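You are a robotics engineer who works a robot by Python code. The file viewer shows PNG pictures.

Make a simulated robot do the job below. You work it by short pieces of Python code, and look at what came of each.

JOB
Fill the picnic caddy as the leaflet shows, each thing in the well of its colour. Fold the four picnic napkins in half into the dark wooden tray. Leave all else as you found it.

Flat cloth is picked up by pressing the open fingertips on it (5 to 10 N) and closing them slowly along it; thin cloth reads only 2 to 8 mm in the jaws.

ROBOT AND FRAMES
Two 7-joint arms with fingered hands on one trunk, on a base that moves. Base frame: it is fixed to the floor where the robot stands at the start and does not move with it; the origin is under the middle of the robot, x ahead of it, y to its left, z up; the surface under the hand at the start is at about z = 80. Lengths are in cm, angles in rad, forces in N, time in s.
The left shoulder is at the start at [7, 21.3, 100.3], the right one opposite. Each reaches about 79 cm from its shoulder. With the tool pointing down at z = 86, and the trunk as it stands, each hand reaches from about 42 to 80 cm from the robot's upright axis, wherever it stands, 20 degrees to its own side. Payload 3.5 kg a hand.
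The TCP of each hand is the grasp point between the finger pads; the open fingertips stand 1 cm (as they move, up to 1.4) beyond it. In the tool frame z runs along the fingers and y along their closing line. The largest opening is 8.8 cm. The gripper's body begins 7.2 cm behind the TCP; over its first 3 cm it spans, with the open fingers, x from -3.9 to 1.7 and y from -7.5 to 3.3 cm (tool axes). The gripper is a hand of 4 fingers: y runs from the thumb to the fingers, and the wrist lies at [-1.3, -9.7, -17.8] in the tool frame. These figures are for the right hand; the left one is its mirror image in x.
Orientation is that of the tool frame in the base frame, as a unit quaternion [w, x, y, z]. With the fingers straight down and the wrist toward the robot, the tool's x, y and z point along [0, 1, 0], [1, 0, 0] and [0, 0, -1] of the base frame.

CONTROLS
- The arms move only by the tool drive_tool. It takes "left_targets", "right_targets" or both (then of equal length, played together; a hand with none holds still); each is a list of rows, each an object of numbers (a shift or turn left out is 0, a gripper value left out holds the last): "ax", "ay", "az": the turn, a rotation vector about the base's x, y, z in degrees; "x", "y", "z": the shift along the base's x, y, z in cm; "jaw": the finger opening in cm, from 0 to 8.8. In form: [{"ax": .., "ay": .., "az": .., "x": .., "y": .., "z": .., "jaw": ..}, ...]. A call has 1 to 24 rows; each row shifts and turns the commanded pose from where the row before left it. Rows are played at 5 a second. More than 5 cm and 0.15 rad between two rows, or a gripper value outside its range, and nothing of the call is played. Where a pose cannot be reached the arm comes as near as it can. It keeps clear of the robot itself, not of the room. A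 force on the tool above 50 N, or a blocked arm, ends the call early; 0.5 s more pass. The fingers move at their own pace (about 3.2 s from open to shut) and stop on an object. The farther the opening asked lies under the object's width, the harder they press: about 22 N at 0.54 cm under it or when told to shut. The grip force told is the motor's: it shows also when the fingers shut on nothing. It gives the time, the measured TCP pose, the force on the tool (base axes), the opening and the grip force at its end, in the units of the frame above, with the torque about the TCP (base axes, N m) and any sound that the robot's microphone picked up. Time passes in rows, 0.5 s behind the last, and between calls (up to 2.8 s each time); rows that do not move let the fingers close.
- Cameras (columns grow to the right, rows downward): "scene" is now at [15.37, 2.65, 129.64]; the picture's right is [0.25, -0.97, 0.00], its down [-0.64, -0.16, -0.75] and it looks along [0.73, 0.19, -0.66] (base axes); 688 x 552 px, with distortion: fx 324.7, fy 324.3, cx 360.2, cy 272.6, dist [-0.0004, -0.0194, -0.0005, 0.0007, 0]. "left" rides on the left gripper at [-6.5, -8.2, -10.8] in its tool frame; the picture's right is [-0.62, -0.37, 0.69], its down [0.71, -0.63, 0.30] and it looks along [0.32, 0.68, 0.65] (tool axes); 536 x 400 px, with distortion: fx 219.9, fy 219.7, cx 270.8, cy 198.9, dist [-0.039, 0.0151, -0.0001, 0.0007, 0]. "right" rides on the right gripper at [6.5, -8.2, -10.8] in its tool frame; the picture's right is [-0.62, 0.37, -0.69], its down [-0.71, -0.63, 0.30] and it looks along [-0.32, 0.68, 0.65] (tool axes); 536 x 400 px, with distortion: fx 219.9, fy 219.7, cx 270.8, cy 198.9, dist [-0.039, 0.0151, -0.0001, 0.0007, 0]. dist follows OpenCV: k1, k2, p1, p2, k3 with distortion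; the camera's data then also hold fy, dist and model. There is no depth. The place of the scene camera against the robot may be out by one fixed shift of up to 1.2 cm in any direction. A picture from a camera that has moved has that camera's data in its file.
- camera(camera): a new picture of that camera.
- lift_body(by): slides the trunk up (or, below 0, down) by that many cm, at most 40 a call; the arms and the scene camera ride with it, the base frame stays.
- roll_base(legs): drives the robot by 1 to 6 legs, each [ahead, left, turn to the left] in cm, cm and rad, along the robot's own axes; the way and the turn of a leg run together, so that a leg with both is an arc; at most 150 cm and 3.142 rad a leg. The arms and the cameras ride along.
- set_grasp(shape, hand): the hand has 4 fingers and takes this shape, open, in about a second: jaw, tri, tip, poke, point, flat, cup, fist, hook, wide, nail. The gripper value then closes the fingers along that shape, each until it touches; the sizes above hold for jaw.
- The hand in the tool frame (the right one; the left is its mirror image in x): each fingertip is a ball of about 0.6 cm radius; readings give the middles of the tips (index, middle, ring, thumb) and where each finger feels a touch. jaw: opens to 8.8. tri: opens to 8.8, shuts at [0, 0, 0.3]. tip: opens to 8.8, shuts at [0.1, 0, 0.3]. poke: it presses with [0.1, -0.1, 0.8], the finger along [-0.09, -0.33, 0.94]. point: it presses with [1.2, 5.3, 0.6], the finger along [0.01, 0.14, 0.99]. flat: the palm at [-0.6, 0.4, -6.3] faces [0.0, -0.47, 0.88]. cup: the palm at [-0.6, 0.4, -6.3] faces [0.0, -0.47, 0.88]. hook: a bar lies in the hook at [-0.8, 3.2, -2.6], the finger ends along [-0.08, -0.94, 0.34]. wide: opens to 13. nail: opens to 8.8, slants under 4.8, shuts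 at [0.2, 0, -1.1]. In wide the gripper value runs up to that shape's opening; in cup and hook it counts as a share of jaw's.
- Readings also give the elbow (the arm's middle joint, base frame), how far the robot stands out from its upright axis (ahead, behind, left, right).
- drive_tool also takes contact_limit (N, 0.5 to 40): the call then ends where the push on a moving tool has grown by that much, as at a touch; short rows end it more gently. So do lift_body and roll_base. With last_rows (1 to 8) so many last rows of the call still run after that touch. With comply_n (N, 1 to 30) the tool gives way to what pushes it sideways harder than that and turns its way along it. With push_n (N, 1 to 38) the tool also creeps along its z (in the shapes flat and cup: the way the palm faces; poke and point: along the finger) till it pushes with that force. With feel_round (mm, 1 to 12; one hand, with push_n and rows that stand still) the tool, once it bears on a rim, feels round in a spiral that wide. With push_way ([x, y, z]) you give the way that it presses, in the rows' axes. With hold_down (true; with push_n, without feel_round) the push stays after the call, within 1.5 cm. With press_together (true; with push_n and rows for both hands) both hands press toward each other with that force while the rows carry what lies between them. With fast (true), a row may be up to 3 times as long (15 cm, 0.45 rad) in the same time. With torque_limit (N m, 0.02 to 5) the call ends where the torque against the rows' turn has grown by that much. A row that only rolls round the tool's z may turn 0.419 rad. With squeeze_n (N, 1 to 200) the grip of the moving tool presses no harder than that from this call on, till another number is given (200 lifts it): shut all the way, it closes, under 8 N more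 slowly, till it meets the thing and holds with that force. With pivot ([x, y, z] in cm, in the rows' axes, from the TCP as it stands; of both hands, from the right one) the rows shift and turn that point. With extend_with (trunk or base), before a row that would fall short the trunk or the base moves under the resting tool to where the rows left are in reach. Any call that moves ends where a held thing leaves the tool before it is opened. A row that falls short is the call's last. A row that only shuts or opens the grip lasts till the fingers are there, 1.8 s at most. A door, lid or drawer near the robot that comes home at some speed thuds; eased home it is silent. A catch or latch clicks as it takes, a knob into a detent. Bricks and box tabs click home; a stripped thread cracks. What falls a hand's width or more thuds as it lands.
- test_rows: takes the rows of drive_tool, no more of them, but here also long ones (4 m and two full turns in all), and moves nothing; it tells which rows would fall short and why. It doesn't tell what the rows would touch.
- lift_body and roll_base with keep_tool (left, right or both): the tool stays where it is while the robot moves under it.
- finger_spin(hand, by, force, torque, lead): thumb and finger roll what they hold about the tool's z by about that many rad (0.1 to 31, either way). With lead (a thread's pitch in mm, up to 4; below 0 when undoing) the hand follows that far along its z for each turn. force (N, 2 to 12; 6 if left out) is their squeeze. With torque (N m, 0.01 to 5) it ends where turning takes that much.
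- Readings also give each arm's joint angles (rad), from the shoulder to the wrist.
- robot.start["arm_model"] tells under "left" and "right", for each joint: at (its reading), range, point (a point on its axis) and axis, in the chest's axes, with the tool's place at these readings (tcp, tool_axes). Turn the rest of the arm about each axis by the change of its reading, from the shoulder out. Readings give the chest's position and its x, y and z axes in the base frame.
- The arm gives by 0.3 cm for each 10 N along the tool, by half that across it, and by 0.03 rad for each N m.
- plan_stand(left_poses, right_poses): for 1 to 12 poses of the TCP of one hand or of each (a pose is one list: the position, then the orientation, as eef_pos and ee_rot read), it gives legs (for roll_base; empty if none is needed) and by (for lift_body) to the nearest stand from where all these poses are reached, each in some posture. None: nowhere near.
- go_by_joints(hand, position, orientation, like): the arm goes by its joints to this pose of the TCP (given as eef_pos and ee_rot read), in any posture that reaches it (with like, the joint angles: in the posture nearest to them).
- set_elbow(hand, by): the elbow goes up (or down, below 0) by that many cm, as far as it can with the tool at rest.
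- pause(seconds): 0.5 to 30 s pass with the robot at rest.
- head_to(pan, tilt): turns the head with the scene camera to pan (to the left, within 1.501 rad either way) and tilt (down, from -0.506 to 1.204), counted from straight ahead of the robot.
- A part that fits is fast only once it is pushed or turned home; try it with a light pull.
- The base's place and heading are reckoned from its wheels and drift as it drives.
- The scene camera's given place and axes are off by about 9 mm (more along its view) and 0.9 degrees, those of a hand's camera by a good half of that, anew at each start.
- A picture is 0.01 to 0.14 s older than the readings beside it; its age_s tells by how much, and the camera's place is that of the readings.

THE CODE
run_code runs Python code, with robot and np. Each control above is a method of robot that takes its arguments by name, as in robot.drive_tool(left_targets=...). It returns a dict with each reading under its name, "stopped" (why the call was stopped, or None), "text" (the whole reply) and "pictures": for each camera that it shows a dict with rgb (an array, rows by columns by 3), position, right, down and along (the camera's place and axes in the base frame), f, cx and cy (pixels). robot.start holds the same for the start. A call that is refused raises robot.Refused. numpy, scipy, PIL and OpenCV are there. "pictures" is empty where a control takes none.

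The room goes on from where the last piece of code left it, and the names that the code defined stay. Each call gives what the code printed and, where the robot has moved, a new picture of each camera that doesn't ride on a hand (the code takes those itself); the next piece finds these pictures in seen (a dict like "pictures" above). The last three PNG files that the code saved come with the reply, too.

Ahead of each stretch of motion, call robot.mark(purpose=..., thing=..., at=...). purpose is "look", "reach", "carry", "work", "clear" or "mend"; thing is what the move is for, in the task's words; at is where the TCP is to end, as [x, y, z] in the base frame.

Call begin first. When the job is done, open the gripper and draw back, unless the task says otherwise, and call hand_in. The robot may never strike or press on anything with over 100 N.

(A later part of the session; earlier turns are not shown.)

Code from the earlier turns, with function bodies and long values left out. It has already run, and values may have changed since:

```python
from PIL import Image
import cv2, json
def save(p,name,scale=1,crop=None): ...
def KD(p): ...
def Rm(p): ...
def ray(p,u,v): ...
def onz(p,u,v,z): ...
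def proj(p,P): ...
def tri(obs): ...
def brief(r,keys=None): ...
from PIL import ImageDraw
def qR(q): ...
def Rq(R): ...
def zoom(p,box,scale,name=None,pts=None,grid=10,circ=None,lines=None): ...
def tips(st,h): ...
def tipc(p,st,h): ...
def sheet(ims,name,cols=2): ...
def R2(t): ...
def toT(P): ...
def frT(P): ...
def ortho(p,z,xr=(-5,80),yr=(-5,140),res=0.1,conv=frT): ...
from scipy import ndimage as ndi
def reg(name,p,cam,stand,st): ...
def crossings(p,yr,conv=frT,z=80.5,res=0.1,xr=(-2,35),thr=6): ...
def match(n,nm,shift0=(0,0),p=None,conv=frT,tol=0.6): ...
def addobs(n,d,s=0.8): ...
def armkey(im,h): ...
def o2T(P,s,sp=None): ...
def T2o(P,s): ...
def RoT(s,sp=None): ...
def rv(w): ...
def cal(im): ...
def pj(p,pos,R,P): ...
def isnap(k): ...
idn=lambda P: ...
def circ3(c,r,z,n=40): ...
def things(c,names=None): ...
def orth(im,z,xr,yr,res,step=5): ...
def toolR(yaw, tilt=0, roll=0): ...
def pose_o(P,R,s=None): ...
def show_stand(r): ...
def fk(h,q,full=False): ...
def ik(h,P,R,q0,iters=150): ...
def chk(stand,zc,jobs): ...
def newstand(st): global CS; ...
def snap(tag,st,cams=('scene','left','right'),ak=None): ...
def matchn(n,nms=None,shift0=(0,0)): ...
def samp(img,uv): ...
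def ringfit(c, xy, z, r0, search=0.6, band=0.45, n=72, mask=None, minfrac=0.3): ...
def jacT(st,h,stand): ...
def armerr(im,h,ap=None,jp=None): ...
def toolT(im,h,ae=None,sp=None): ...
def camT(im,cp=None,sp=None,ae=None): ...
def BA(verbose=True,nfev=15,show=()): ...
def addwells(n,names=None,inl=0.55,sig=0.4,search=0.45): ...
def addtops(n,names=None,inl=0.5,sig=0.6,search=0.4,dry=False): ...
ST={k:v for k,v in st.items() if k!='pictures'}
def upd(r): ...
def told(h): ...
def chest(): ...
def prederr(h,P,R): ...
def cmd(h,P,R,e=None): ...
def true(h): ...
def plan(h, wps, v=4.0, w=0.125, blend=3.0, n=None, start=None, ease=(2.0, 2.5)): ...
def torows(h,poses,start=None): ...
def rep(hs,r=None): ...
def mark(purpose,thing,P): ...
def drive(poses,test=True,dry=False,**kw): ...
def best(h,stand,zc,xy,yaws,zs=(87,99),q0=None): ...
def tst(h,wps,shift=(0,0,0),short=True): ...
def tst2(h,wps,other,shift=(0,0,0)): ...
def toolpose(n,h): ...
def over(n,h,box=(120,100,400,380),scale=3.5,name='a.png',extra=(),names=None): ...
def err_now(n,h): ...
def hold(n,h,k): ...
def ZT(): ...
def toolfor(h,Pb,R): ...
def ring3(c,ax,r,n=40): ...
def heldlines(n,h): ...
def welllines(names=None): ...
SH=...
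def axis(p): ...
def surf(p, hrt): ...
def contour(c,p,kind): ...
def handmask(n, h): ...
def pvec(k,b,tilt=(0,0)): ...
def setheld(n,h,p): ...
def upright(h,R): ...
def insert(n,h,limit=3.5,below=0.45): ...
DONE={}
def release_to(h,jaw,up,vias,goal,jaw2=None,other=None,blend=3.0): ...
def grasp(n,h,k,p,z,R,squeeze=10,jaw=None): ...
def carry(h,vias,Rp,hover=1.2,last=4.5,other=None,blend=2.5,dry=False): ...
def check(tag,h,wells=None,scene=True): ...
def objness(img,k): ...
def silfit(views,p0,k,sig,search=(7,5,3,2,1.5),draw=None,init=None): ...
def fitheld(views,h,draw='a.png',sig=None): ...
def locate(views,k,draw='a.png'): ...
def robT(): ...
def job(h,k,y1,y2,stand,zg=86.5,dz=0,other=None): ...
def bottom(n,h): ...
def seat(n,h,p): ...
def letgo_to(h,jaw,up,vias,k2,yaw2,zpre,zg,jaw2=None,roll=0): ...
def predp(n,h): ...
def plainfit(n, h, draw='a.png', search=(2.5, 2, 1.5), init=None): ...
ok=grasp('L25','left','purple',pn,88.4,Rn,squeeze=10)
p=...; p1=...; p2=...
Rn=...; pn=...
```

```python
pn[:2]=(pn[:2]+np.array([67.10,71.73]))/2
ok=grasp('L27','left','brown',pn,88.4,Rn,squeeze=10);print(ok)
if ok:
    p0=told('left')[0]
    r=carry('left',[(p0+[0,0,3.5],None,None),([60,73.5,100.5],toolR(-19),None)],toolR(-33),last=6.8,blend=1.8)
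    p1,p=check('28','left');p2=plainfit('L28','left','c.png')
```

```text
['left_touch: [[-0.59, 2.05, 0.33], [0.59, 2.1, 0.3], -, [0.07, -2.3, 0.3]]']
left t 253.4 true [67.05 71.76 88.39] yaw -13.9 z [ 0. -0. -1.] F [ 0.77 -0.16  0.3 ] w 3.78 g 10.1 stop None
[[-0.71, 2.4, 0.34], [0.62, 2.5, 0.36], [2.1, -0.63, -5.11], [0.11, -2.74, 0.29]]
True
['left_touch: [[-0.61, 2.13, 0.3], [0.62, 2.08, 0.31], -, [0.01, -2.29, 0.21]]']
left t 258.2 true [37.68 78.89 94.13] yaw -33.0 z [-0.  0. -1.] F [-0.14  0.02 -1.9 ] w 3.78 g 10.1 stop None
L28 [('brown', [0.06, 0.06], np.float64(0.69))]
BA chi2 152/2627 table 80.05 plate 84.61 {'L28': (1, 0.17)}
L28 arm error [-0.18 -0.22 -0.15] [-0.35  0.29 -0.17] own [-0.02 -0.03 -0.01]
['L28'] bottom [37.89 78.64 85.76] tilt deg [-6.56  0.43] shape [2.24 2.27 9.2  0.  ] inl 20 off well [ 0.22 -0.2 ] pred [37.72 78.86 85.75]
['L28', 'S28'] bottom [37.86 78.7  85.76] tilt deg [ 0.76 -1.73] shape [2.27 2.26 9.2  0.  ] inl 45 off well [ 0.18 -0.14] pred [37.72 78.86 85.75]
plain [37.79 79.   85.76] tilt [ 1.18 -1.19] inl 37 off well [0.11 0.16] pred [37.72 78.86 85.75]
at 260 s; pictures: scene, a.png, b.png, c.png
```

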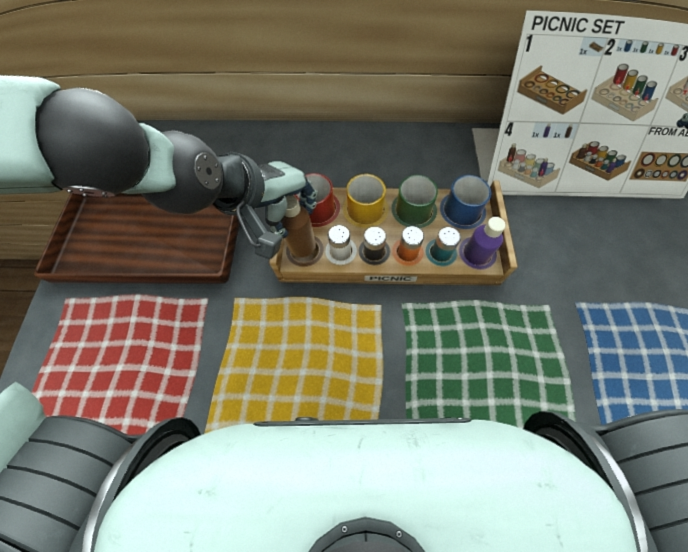

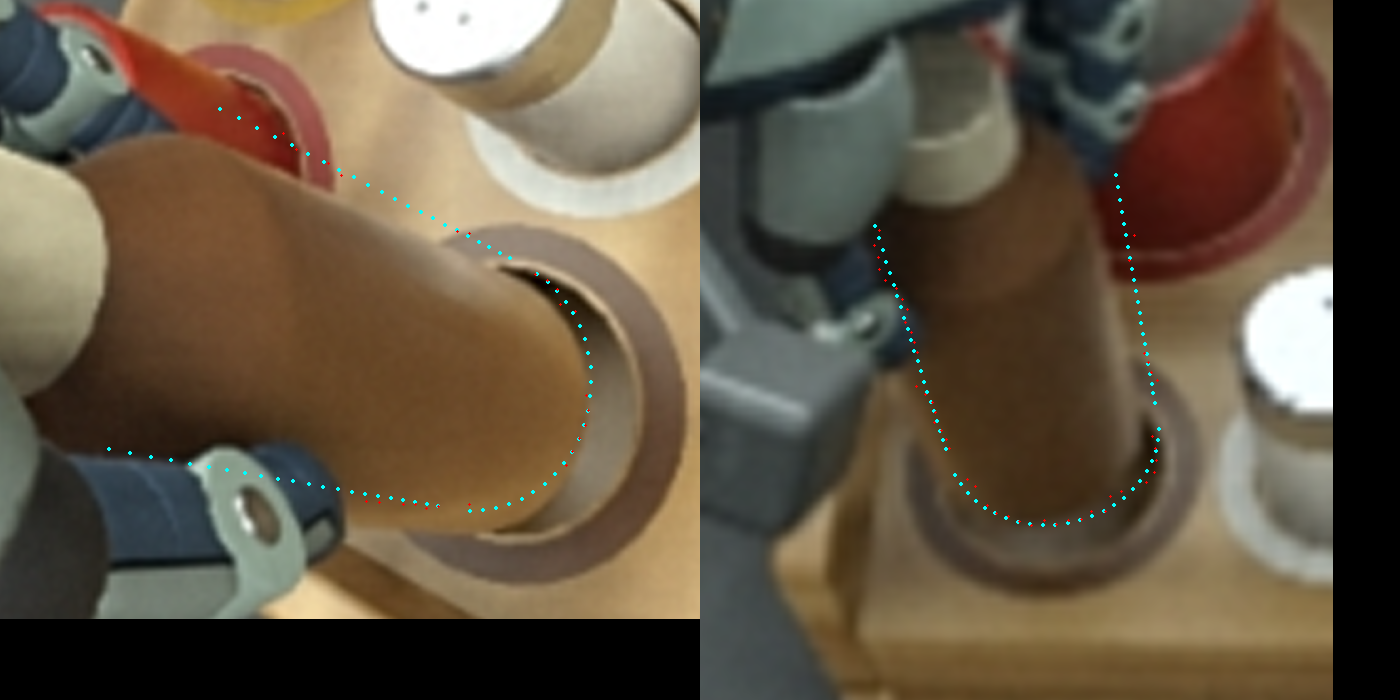

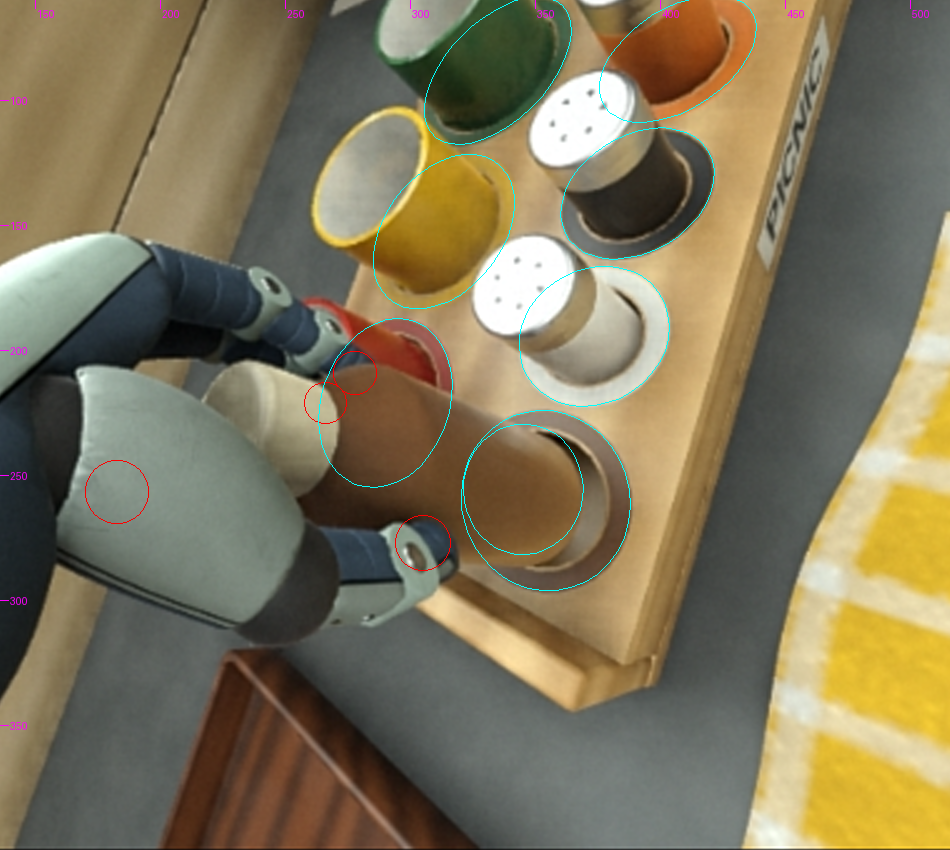

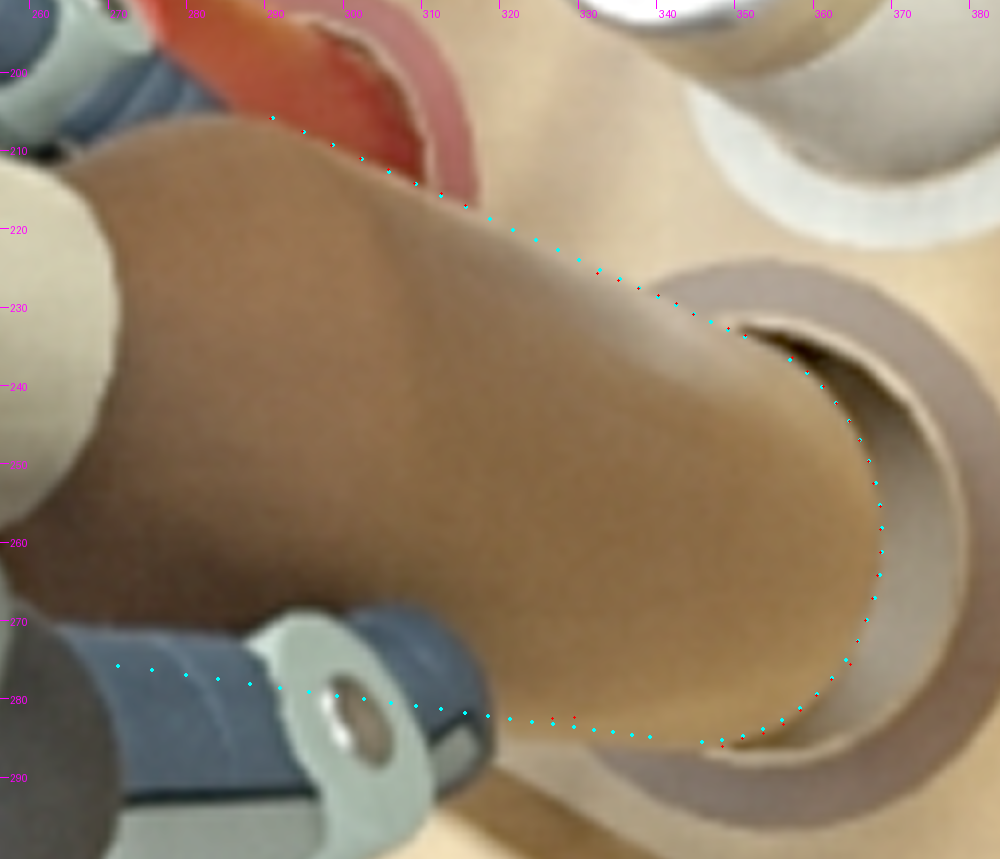

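```python
print(seat('L28','left',0.8*p2+0.2*predp('L28','left')))
sheet([orth('S2',80.05,(-3,58),(30,132),0.07),orth('S0',80.05,(-3,40),(-5,70),0.07)],'a.png',1)
sheet([orth('S8',82.85,(30,58),(88,132),0.05),orth('S8',80.6,(30,58),(88,132),0.05),orth('L1',82.85,(30,58),(88,132),0.05),orth('L1',80.6,(30,58),(88,132),0.05)],'b.png',2)
```

```text
['left_touch: [[-0.59, 2.13, 0.32], [0.61, 2.08, 0.31], -, [0.08, -2.31, 0.22]]']
left t 264.2 true [37.39 78.86 89.53] yaw -33.0 z [ 0.02 -0.02 -1.  ] F [ 0.55 -0.2  -0.1 ] w 3.82 g 9.6 stop stopped in row 14 (left hand): the force on the tool changed by as much as was asked; the commanded pose now lies on the row's line, as far along as the tool got
bottom now [37.68 78.82 81.15] off [ 0.01 -0.02] stopped in row 14 (left hand): the force on the tool changed by as much as was asked; the commanded pose now lies on the row's line, as far along as the tool got
True
at 265 s; pictures: scene, a.png, b.png
```

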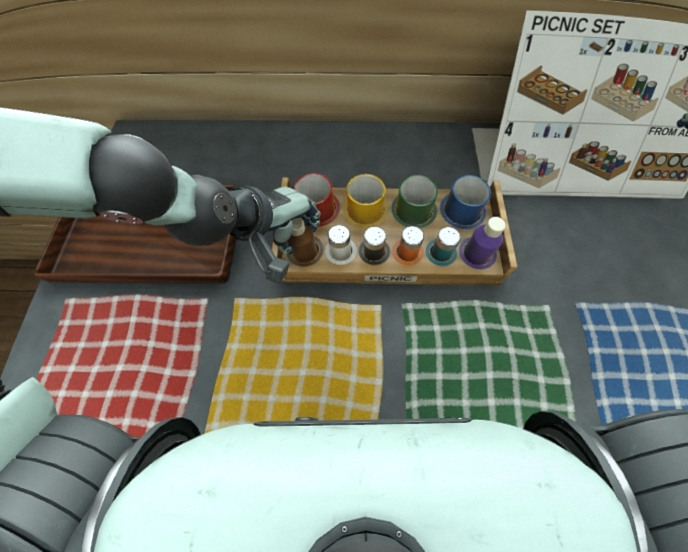

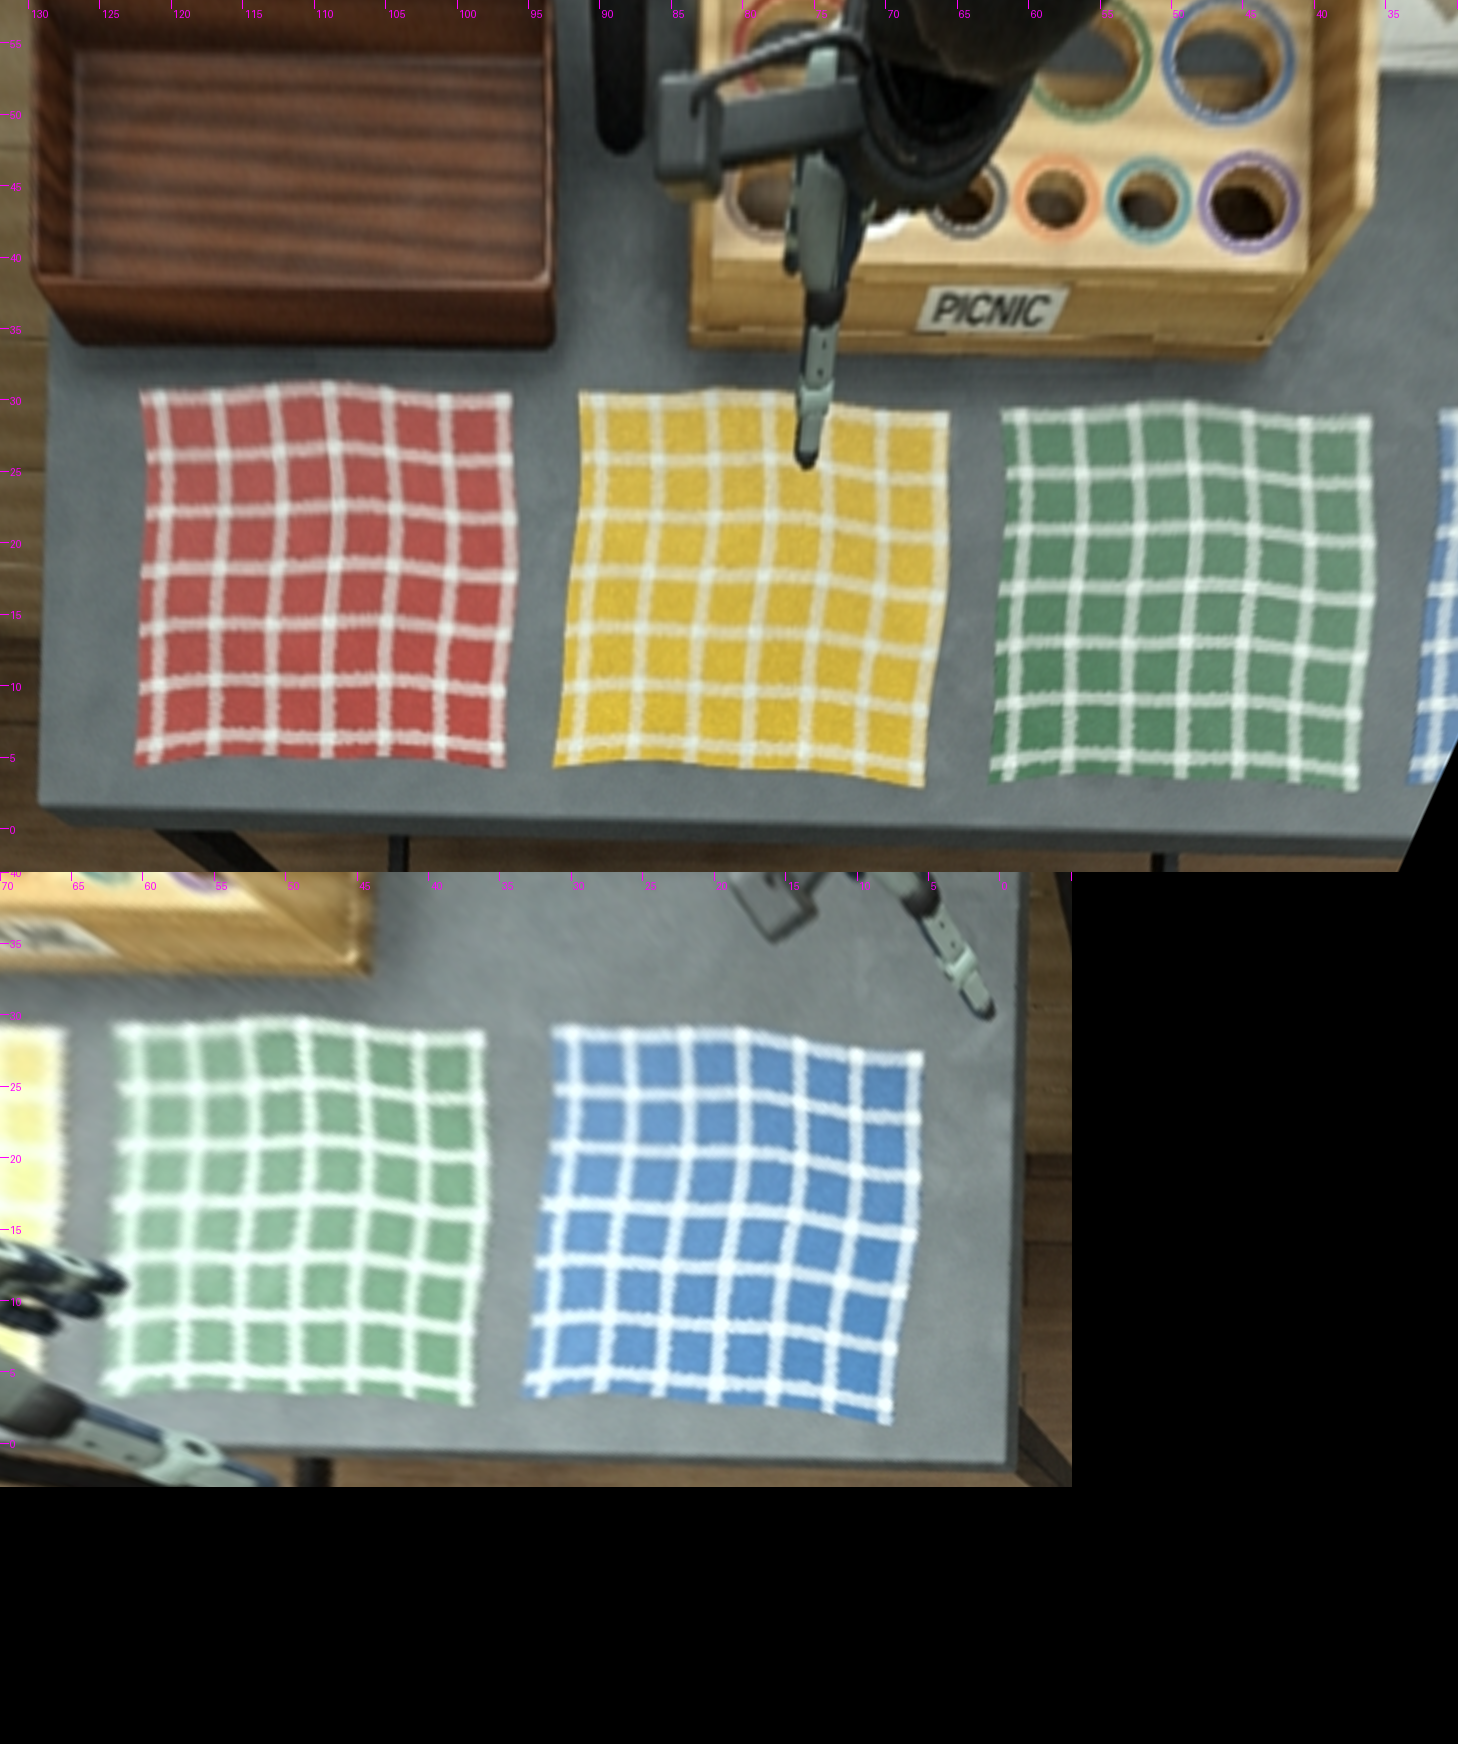

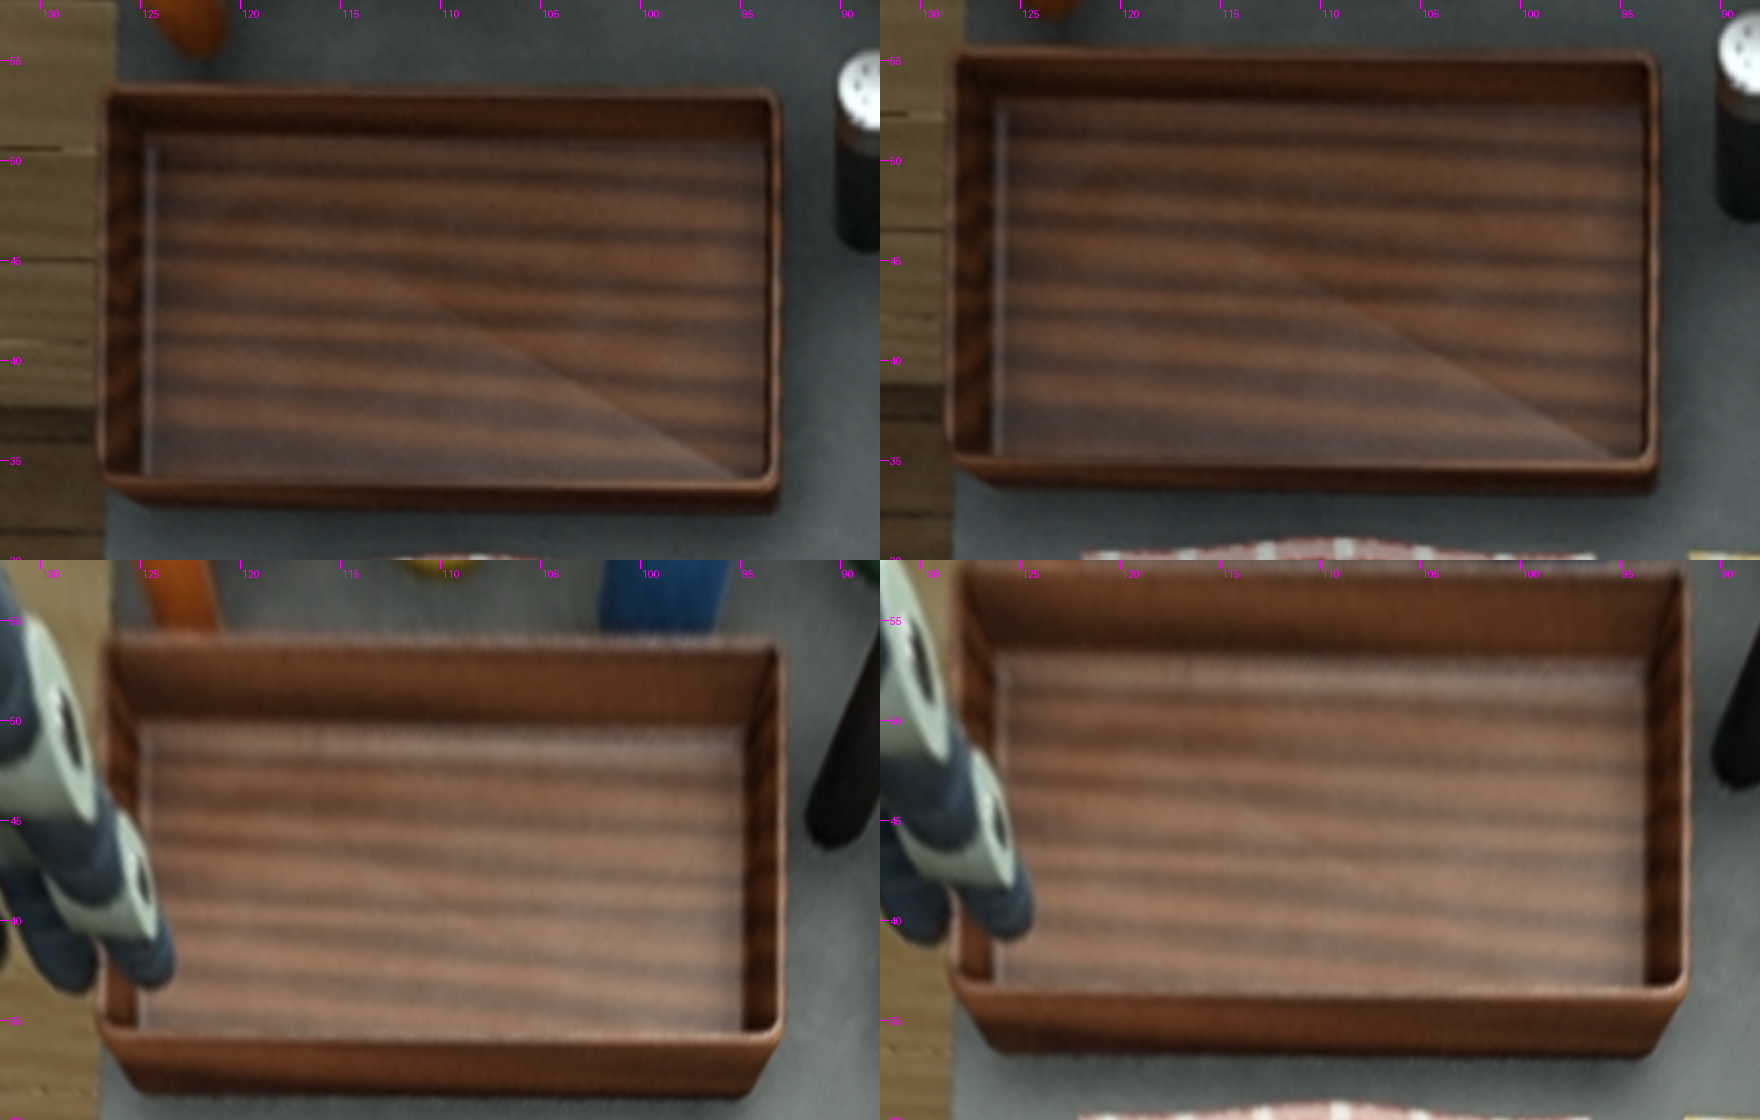

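```python
COR={'red':[(30.6,122.2),(30.4,96.2),(4.3,96.7),(4.3,122.5)],'yellow':[(30.5,91.5),(29.2,65.6),(3.0,67.3),(4.3,93.3)],'green':[(29.4,61.9),(28.9,36.0),(2.6,36.9),(3.3,62.8)],'blue':[(29.2,31.4),(27.4,5.4),(1.4,7.6),(3.3,33.4)]}
def both(c,z,half=10.8,yaw=0,roll=0):
    e=R2(np.radians(yaw))@[0,1,0];c=np.r_[c,z];return {'left':(c+e*half,toolR(yaw,0,roll)),'right':(c-e*half,toolR(yaw,0,roll))}
def tstb(seq,full=False):
    rows={}
    for h in('left','right'):
        rows[h+'_targets']=torows(h,[(b[h][0]-np.r_[np.array(s)-robT()[0][:2],0],b[h][1],None) for b,s in seq])
    t=robot.test_rows(**rows)['text'];return t if full else ' / '.join(l[:200] for l in t.split('\n') if 'fingertips' not in l)
now=robT()[0][:2];first={'left':(told('left')[0]+[0,0,9],told('left')[1]),'right':told('right')}
for xb,xt,yt in((-30,-21,107),(-27,-22,107),(-25,-25,109)):
    s1=(xb,79);s2=(xt,yt)
    print(xb,xt,yt,tstb([(first,now),(both((17,79),99.5),s1),(both((17,79),80.8,yaw=-3),s1),(both((17,79),97),s1),(both((53,110),95,roll=-25),s2),(both((48,110),90,roll=-25),s2),(both((40,110),82,roll=-25),s2),(both((36,110),92,roll=-25),s2)]))
print(onz(cal('S2'),257,339,0),onz(cal('S2'),263,337,0),onz(cal('S1'),238,509,0),onz(cal('S1'),249,510,0),onz(cal('S1'),611,510,0))
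```

```text
-30 -21 107 every row is in reach
-27 -22 107 every row is in reach
-25 -25 109 every row is in reach
[  5.32 127.27   0.  ] [  6.11 125.02   0.  ] [  5.28 128.55   0.  ] [  5.02 124.8    0.  ] [3.12 4.34 0.  ]
at 268 s; pictures: scene
```

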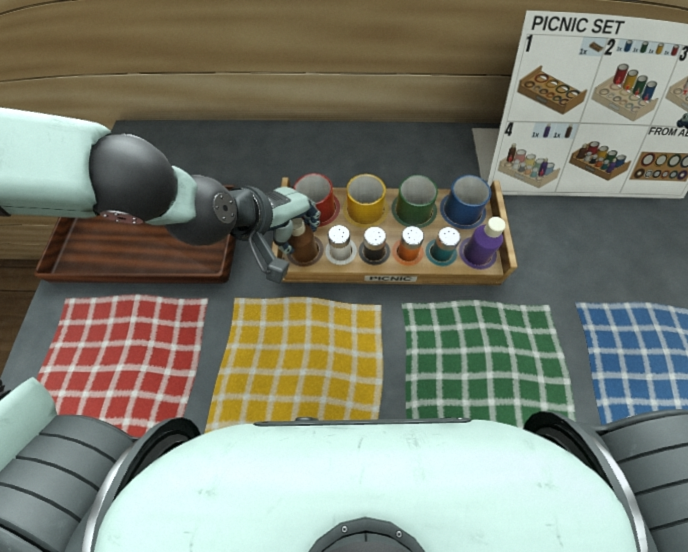

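```python
DONE['brown']=True
p0,R0_=told('left')
mark('clear','brown bottle',p0+[0,0,9])
drive({'left':[(p0,R0_,6.3)]})
b=both((39.0,69.1),99.0,yaw=-3)
mark('reach','yellow napkin',[17,79.4,81])
pl=plan('left',[(p0+[0,0,6.5],None,None),(b['left'][0],b['left'][1],5.0)],blend=2,n=12)
pr=plan('right',[(b['right'][0],b['right'][1],5.0)],n=12)
drive({'left':pl,'right':pr})
r=upd(robot.roll_base(legs=[[-22.1,10.4,0]]));newstand(r);print(robT())
snap('29',ST)
matchn('S29',['red','yellow','green']);matchn('L29',['yellow','red']);matchn('R29',['yellow','green']);BA(False,show=('S29','L29','R29'));print(robT());rep(['left','right'])
zoom(cal('S29'),(200,20,560,200),4,'a.png',grid=0)
sheet([zoom(cal(n),(0,0,536,400),1.6,grid=0) for n in('L29','R29')],'b.png')
```

```text
left t 270.4 true [37.31 78.87 89.51] yaw -33.0 z [ 0.02 -0.02 -1.  ] F [ 0.33 -0.25  0.3 ] w 6.3 g 0.1 stop None
left t 274.8 true [39.52 79.72 98.77] yaw -3.4 z [-0.01 -0.01 -1.  ] F [ 0.16 -0.52  0.2 ] w 5.04 g 0.0 stop None
right t 274.8 true [38.26 58.3  98.86] yaw -2.7 z [-0.01 -0.01 -1.  ] F [ 0.3   0.11 -0.3 ] w 5.0 g 0.0 stop None
(array([-24.67,  79.54,   0.  ]), np.float64(0.01080720468049173))
S29 red 44 44 [0.36 0.07]
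S29 yellow 46 51 [ 0.24 -0.17]
S29 green 47 53 [ 0.14 -0.42]
L29 yellow 32 38 [ 0.1 -0.2]
L29 red 20 20 [0.16 0.09]
R29 yellow 34 35 [ 0.13 -0.1 ]
R29 green 23 29 [ 0.05 -0.48]
BA chi2 166/3134 table 80.03 plate 84.59 {'L29': (52, 0.14), 'R29': (57, 0.13), 'S29': (137, 0.09)}
L29 arm error [-0.16 -0.17 -0.26] [-0.34  0.36 -0.28] own [-0.04  0.02 -0.04]
R29 arm error [-0.16 -0.12 -0.1 ] [-0.13  0.17  0.38] own [-0.04  0.02  0.04]
(array([-24.66,  79.5 ,   0.  ]), np.float64(0.0073715077881267))
left t 277.0 true [17.44 89.75 98.83] yaw -3.4 z [-0.01 -0.01 -1.  ] F [ 0.28 -0.03  0.1 ] w 5.04 g 0.1 stop None
right t 277.0 true [16.25 68.37 98.94] yaw -2.5 z [-0. -0. -1.] F [ 0.5   0.01 -0.2 ] w 5.0 g 0.0 stop None
at 277 s; pictures: scene, a.png, b.png
```

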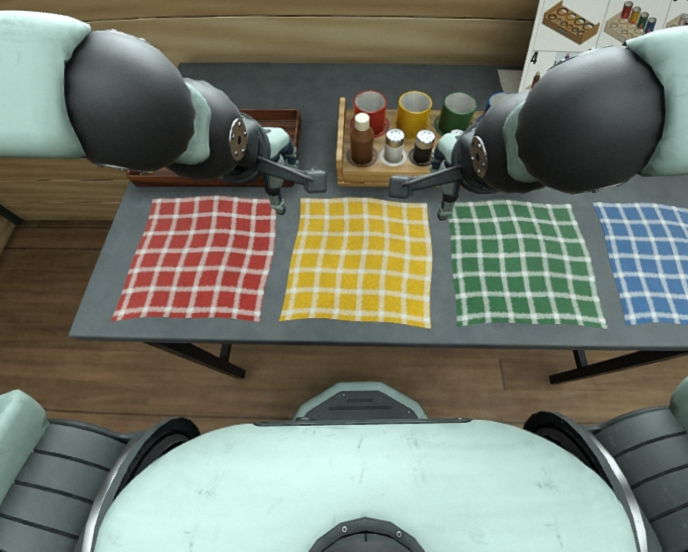

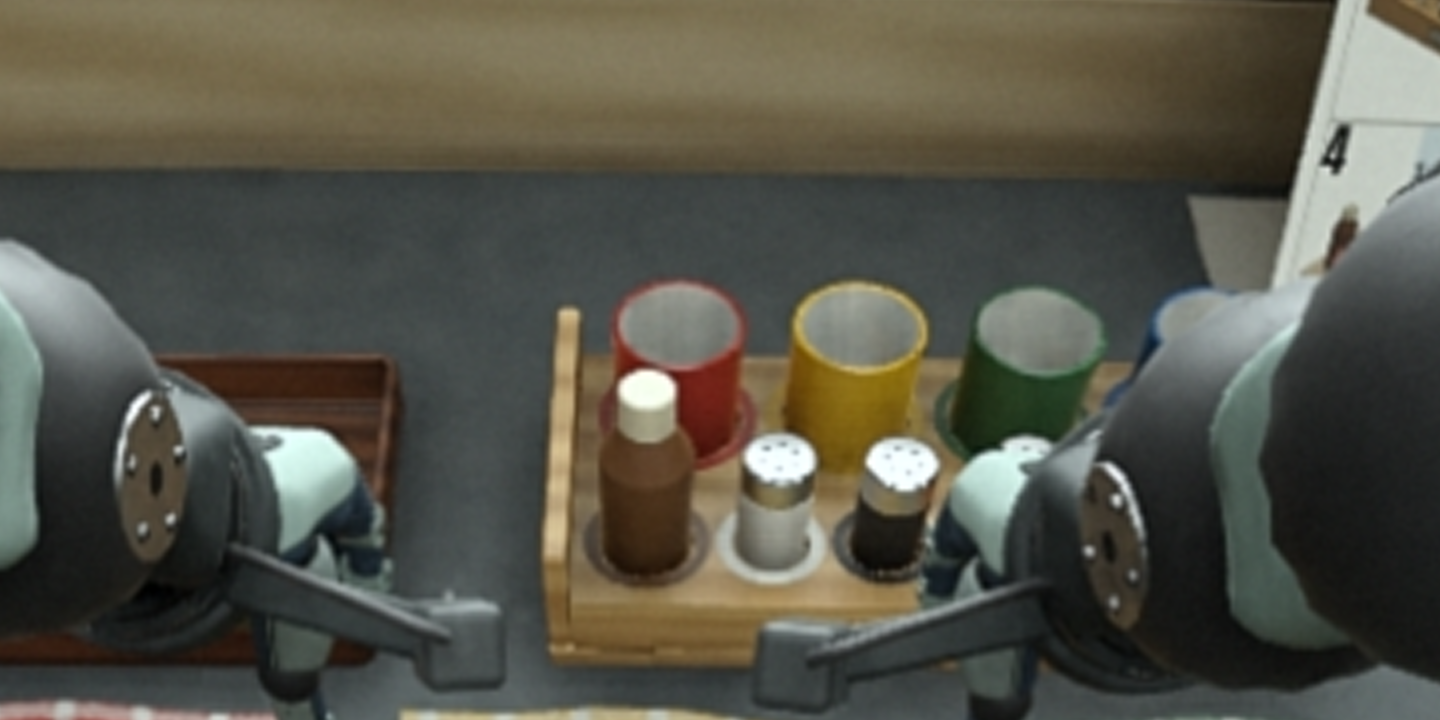

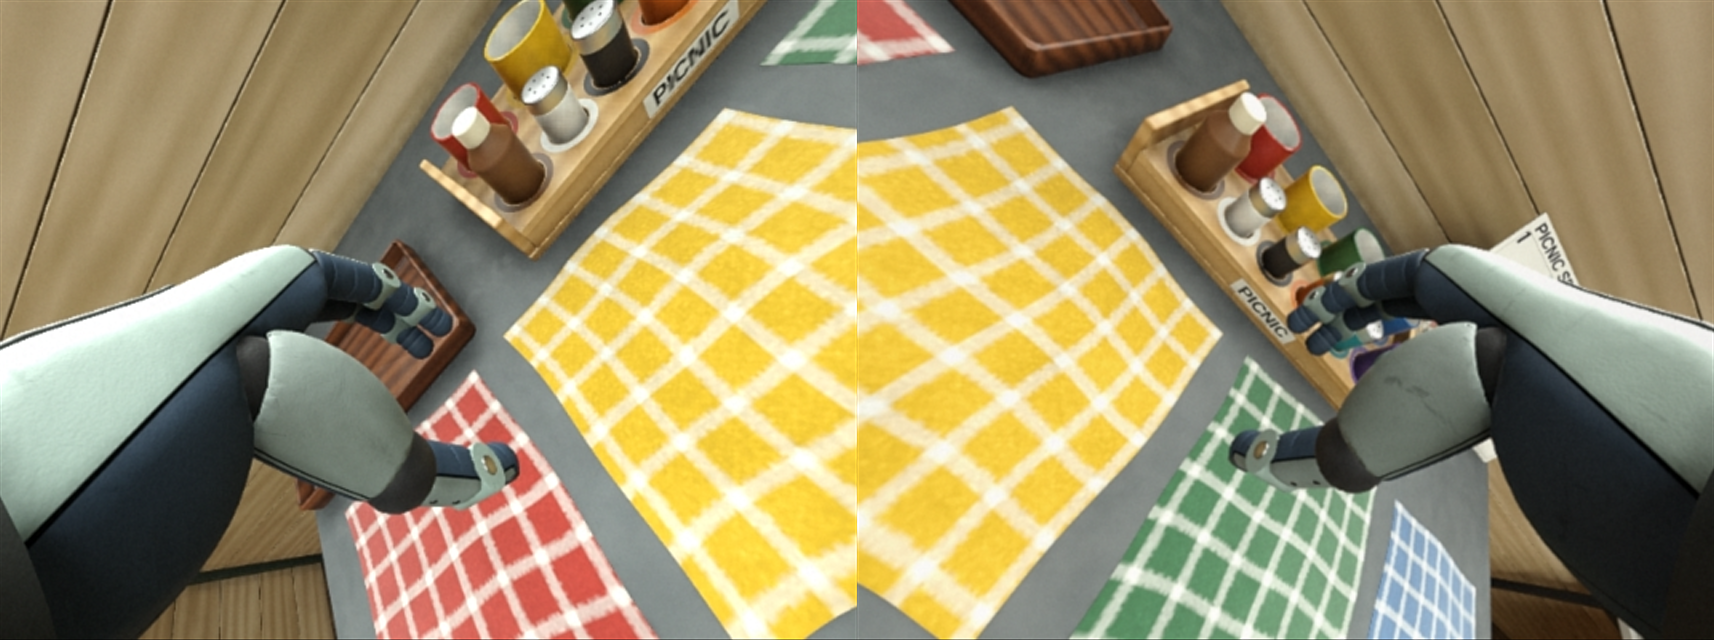

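```python
def napmask(n,nm,xr=(-1,33),res=0.05):
    yr=(min(c[1] for c in COR[nm])-1.6,max(c[1] for c in COR[nm])+1.6)
    o=ortho(cal(n),80.05,xr,yr,res,idn).astype(float);sat=o.max(2)-o.min(2);lum=o.mean(2)
    bg=np.median(np.r_[o[:,:6].reshape(-1,3),o[:,-6:].reshape(-1,3)],0)
    m=np.linalg.norm(ndi.gaussian_filter(o,(2,2,0))-bg,axis=2)>38
    m=ndi.binary_opening(ndi.binary_fill_holes(m),iterations=3);lab,k=ndi.label(m);m=lab==lab[m.shape[0]//2,m.shape[1]//2]
    return o,m,xr,yr,res
def pinchpts(n,nm,inset=2.4,draw='a.png'):
    o,m,xr,yr,res=napmask(n,nm);C=np.array(COR[nm]);ex=(C[0]+C[1]-C[2]-C[3]);ex/=np.linalg.norm(ex);ey=np.array([-ex[1],ex[0]]);c=C.mean(0)
    ins=lambda P:ndi.map_coordinates(m.astype(float),[(xr[1]-P[:,0])/res,(yr[1]-P[:,1])/res],order=1)>0.5
    def ext(p,e):
        t=np.arange(0,28,0.02);a=t[np.argmin(ins(p+t[:,None]*e))];b=t[np.argmin(ins(p-t[:,None]*e))];return a,b
    a,b=ext(c,ey);out={}
    for h,p in(('left',c+ey*(a-inset)),('right',c-ey*(b-inset))):
        u,v=ext(p,ex);out[h]=p+ex*(u-v)/2;print(h,out[h],'length',round(u+v,2))
    u,v=ext(c,ex);print('middle',c+ex*(u-v)/2,round(u+v,2),'width',round(a+b,2),'yaw',np.degrees(np.arctan2(ex[1],ex[0])))
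    im=Image.fromarray(o.astype(np.uint8));d=ImageDraw.Draw(im)
    for cc in cv2.findContours(m.astype(np.uint8),cv2.RETR_EXTERNAL,cv2.CHAIN_APPROX_NONE)[0]: d.line([tuple(q[0]) for q in cc],fill=(255,0,255))
    for p in out.values(): x,y=(yr[1]-p[1])/res,(xr[1]-p[0])/res;d.ellipse([x-5,y-5,x+5,y+5],fill=(0,0,0))
    if draw: im.save(draw)
    return out,np.degrees(np.arctan2(ex[1],ex[0]))
pp,yw=pinchpts('S29','yellow')
_=pinchpts('S29','red',draw='b.png');_=pinchpts('S29','green',draw='c.png')
```

```text
left [17.55 89.88] length 26.12
right [16.13 68.1 ] length 26.28
middle [17.43 79.38] 26.48 width 26.62 yaw -3.821332057749084
left [ 17.68 119.84] length 25.92
right [17.23 98.16] length 25.72
middle [ 18.17 109.39] 26.42 width 26.48 yaw -0.8746767711213155
left [14.91 59.79] length 20.88
right [16.22 38.15] length 25.12
middle [16.82 49.37] 26.26 width 26.38 yaw -1.9674020299192951
at 277 s; pictures: a.png, b.png, c.png
```

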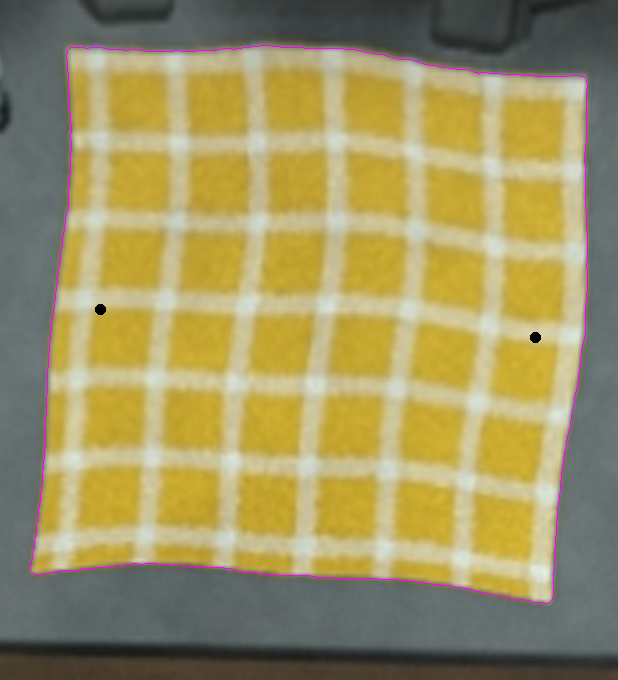

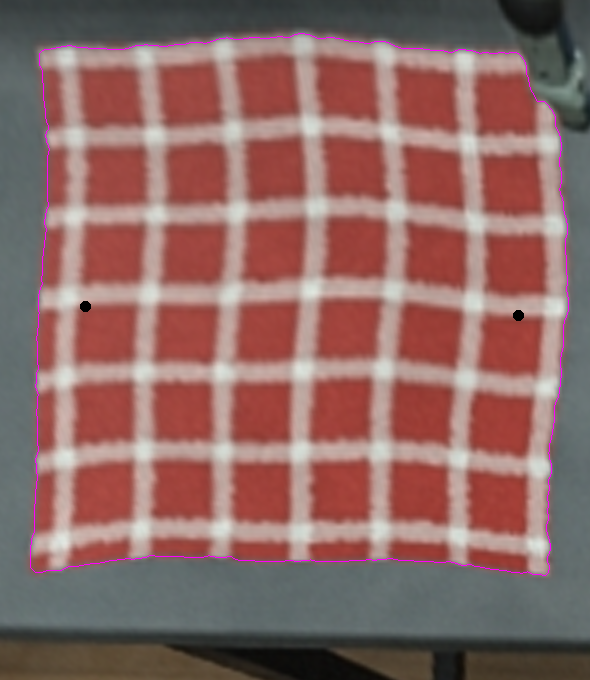

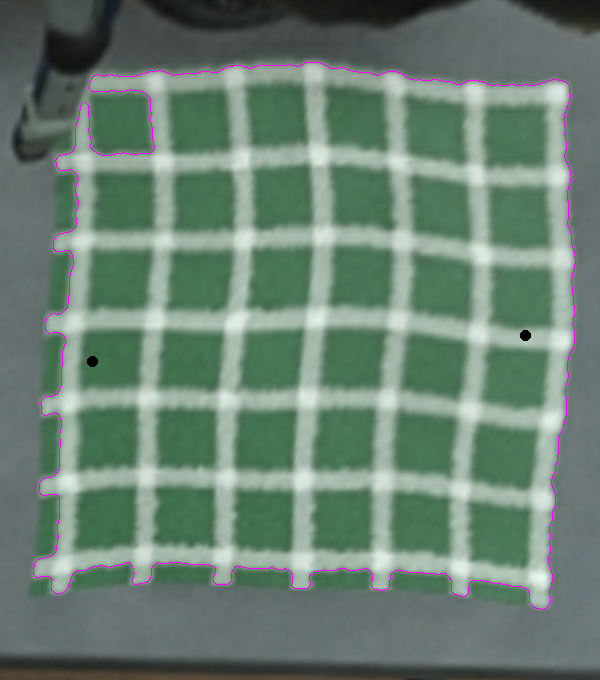

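```python
def nap_down(pp,yw,nm,z=81.5,vias=None,jaw=None):
    d={};Rn=toolR(yw)
    G={h:cmd(h,np.r_[pp[h],z],Rn) for h in pp}
    mark('reach',nm+' napkin',np.r_[pp['left'],81])
    W={h:(vias[h] if vias else [])+[(G[h][0],G[h][1],jaw)] for h in pp}
    n=max(len(plan(h,W[h])) for h in pp)
    return drive({h:plan(h,W[h],n=n) for h in pp})
def still(n,jaws=None,**kw):
    rows=[{'x':0.} for _ in range(n)] if jaws is None else [dict(x=0.,jaw=float(j)) if j is not None else {'x':0.} for j in jaws]
    r=upd(robot.drive_tool(left_targets=rows,right_targets=rows,**kw));rep(['left','right'])
    print([l for l in r['text'].split('\n') if any(s in l.lower() for s in('touch','sound','push','fingertips'))]);return r
def views(tag,name='a.png'):
    snap(tag,ST);sheet([zoom(cal(n+tag),(0,0,536,400),1.7,grid=0) for n in('L','R')],name)
nap_down(pp,yw,'yellow')
mark('work','yellow napkin',np.r_[pp['left'],81])
r=still(6,push_n=7);print(r['text'])
views('30')
```

```text
left t 278.8 true [17.6  89.79 81.44] yaw -4.0 z [-0.01  0.   -1.  ] F [-0.03 -0.28  0.4 ] w 5.04 g 0.1 stop None
right t 278.8 true [16.16 68.07 81.48] yaw -3.7 z [ 0.  0. -1.] F [ 0.42 -0.05 -0.3 ] w 5.0 g 0.0 stop None
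left t 280.5 true [17.7  89.78 81.01] yaw -4.0 z [ 0.01  0.   -1.  ] F [-0.66 -0.78  6.8 ] w 4.97 g 0.1 stop None
right t 280.5 true [16.21 68.07 81.  ] yaw -3.7 z [ 0.  0. -1.] F [-0.39 -0.95  8.5 ] w 5.0 g 0.1 stop None
['left_fingertips: [[-0.68, 3.15, 0.36], [0.73, 2.97, 0.29], [2.12, -0.59, -4.56], [0.07, -3.25, 0.13]]', 'right_fingertips: [[0.63, 3.11, 0.3], [-0.74, 3.11, 0.31], [-2.07, -0.64, -4.72], [0.02, -3.13, 0.32]]']
time: 280.5
left_eef_pos: [107.58, 65.18, 81.21]
left_ee_rot: [0.003, 0.915, 0.404, 0.007]
left_contact_force: [-1.0, -0.2, 6.8]
left_mean force: [-0.39, -0.2, 4.65]
left_ft_torque: [-0.08, -0.15, -0.01]
left_grip_width: 4.97
left_gripper_force: 0.1
left_shape: tri
left_fingertips: [[-0.68, 3.15, 0.36], [0.73, 2.97, 0.29], [2.12, -0.59, -4.56], [0.07, -3.25, 0.13]]
left_joint angles: [2.182, 0.209, 0.707, 2.304, 0.827, 0.588, 0.236]
left_elbow: [108.7, 83.6, 123.28]
right_eef_pos: [92.82, 49.12, 81.07]
right_ee_rot: [0.003, 0.915, 0.404, 0.004]
right_contact_force: [-0.9, -0.5, 8.5]
right_mean force: [-0.14, -0.43, 5.45]
right_ft_torque: [-0.05, 0.02, -0.02]
right_grip_width: 5.0
right_gripper_force: 0.1
right_shape: tri
right_fingertips: [[0.63, 3.11, 0.3], [-0.74, 3.11, 0.31], [-2.07, -0.64, -4.72], [0.02, -3.13, 0.32]]
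right_joint angles: [2.084, 0.225, 0.846, 2.358, 1.131, 0.597, 0.55]
right_elbow: [78.09, 42.4, 121.0]
left joints allow a turn about the tool's z of: [3.316, -3.665]
right joints allow a turn about the tool's z of: [3.491, -0.175]
trunk travel left (down, up): [-64.6, 19.4]
robot x, y, heading: [67.68, 83.5, -0.664]
stands out: [48.0, 26.0, 33.0, 34.0]
chest position: [67.63, 83.12, 108.25]
chest axes: [[0.7892, -0.6142, -0.0013], [0.6142, 0.7892, 0.0002], [0.0009, -0.001, 1.0]]
head pan, tilt: [0.002, 1.119]
at 280 s; pictures: scene, a.png
```

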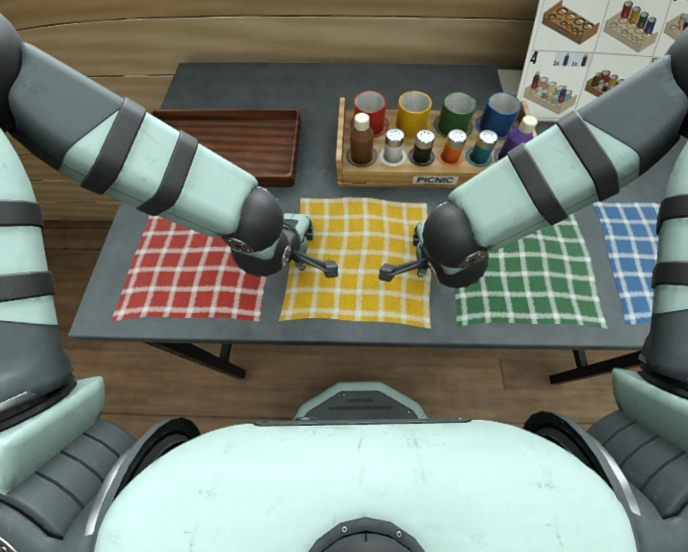

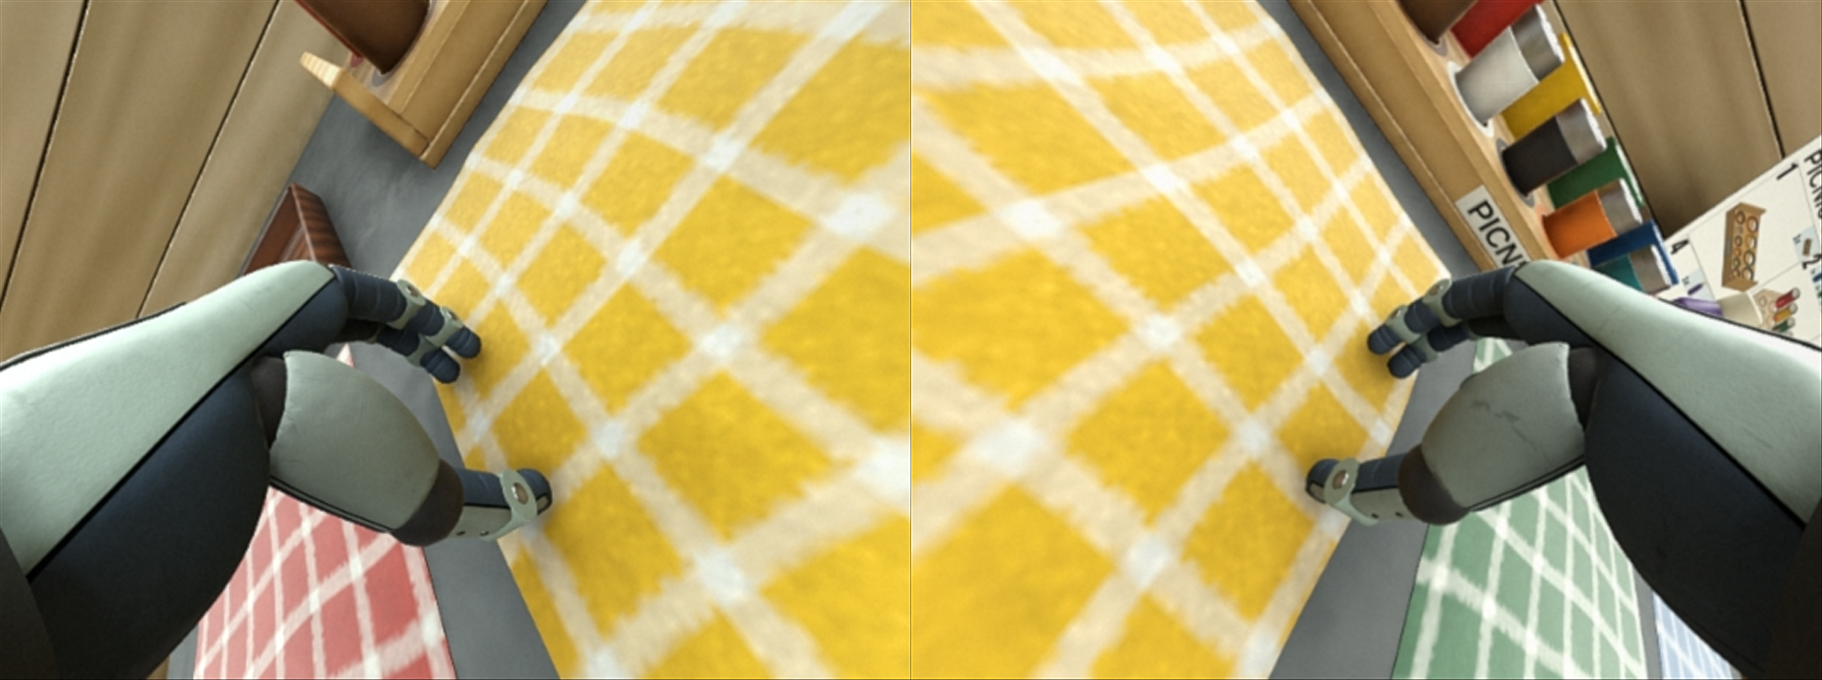

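```python
r=still(0,jaws=list(np.arange(4.6,0.3,-0.4))+[0,0,0],push_n=7,squeeze_n=15)
views('31')
zoom(cal('S31'),(230,170,500,350),4.5,'b.png',grid=0)
```

```text
left t 281.8 true [18.02 89.76 81.06] yaw -3.8 z [ 0.01 -0.   -1.  ] F [ 0.37 -0.47  0.6 ] w 4.1 g 0.0 stop stopped in row 2 (left hand): the held thing left the tool; the commanded pose is now the measured one
right t 281.8 true [16.49 68.09 80.98] yaw -3.7 z [ 0.01  0.   -1.  ] F [1.23 0.21 1.4 ] w 2.27 g 5.8 stop stopped in row 2 (left hand): the held thing left the tool; the commanded pose is now the measured one
['left_fingertips: [[-0.66, 2.71, 0.29], [0.69, 2.75, 0.25], [2.04, -0.61, -4.71], [0.02, -2.66, 0.29]]', 'right_fingertips: [[0.63, 1.71, 0.29], [-0.69, 1.49, 0.17], [-2.07, -0.49, -5.36], [0.12, -1.21, 0.13]]']
at 282 s; pictures: scene, a.png, b.png
```

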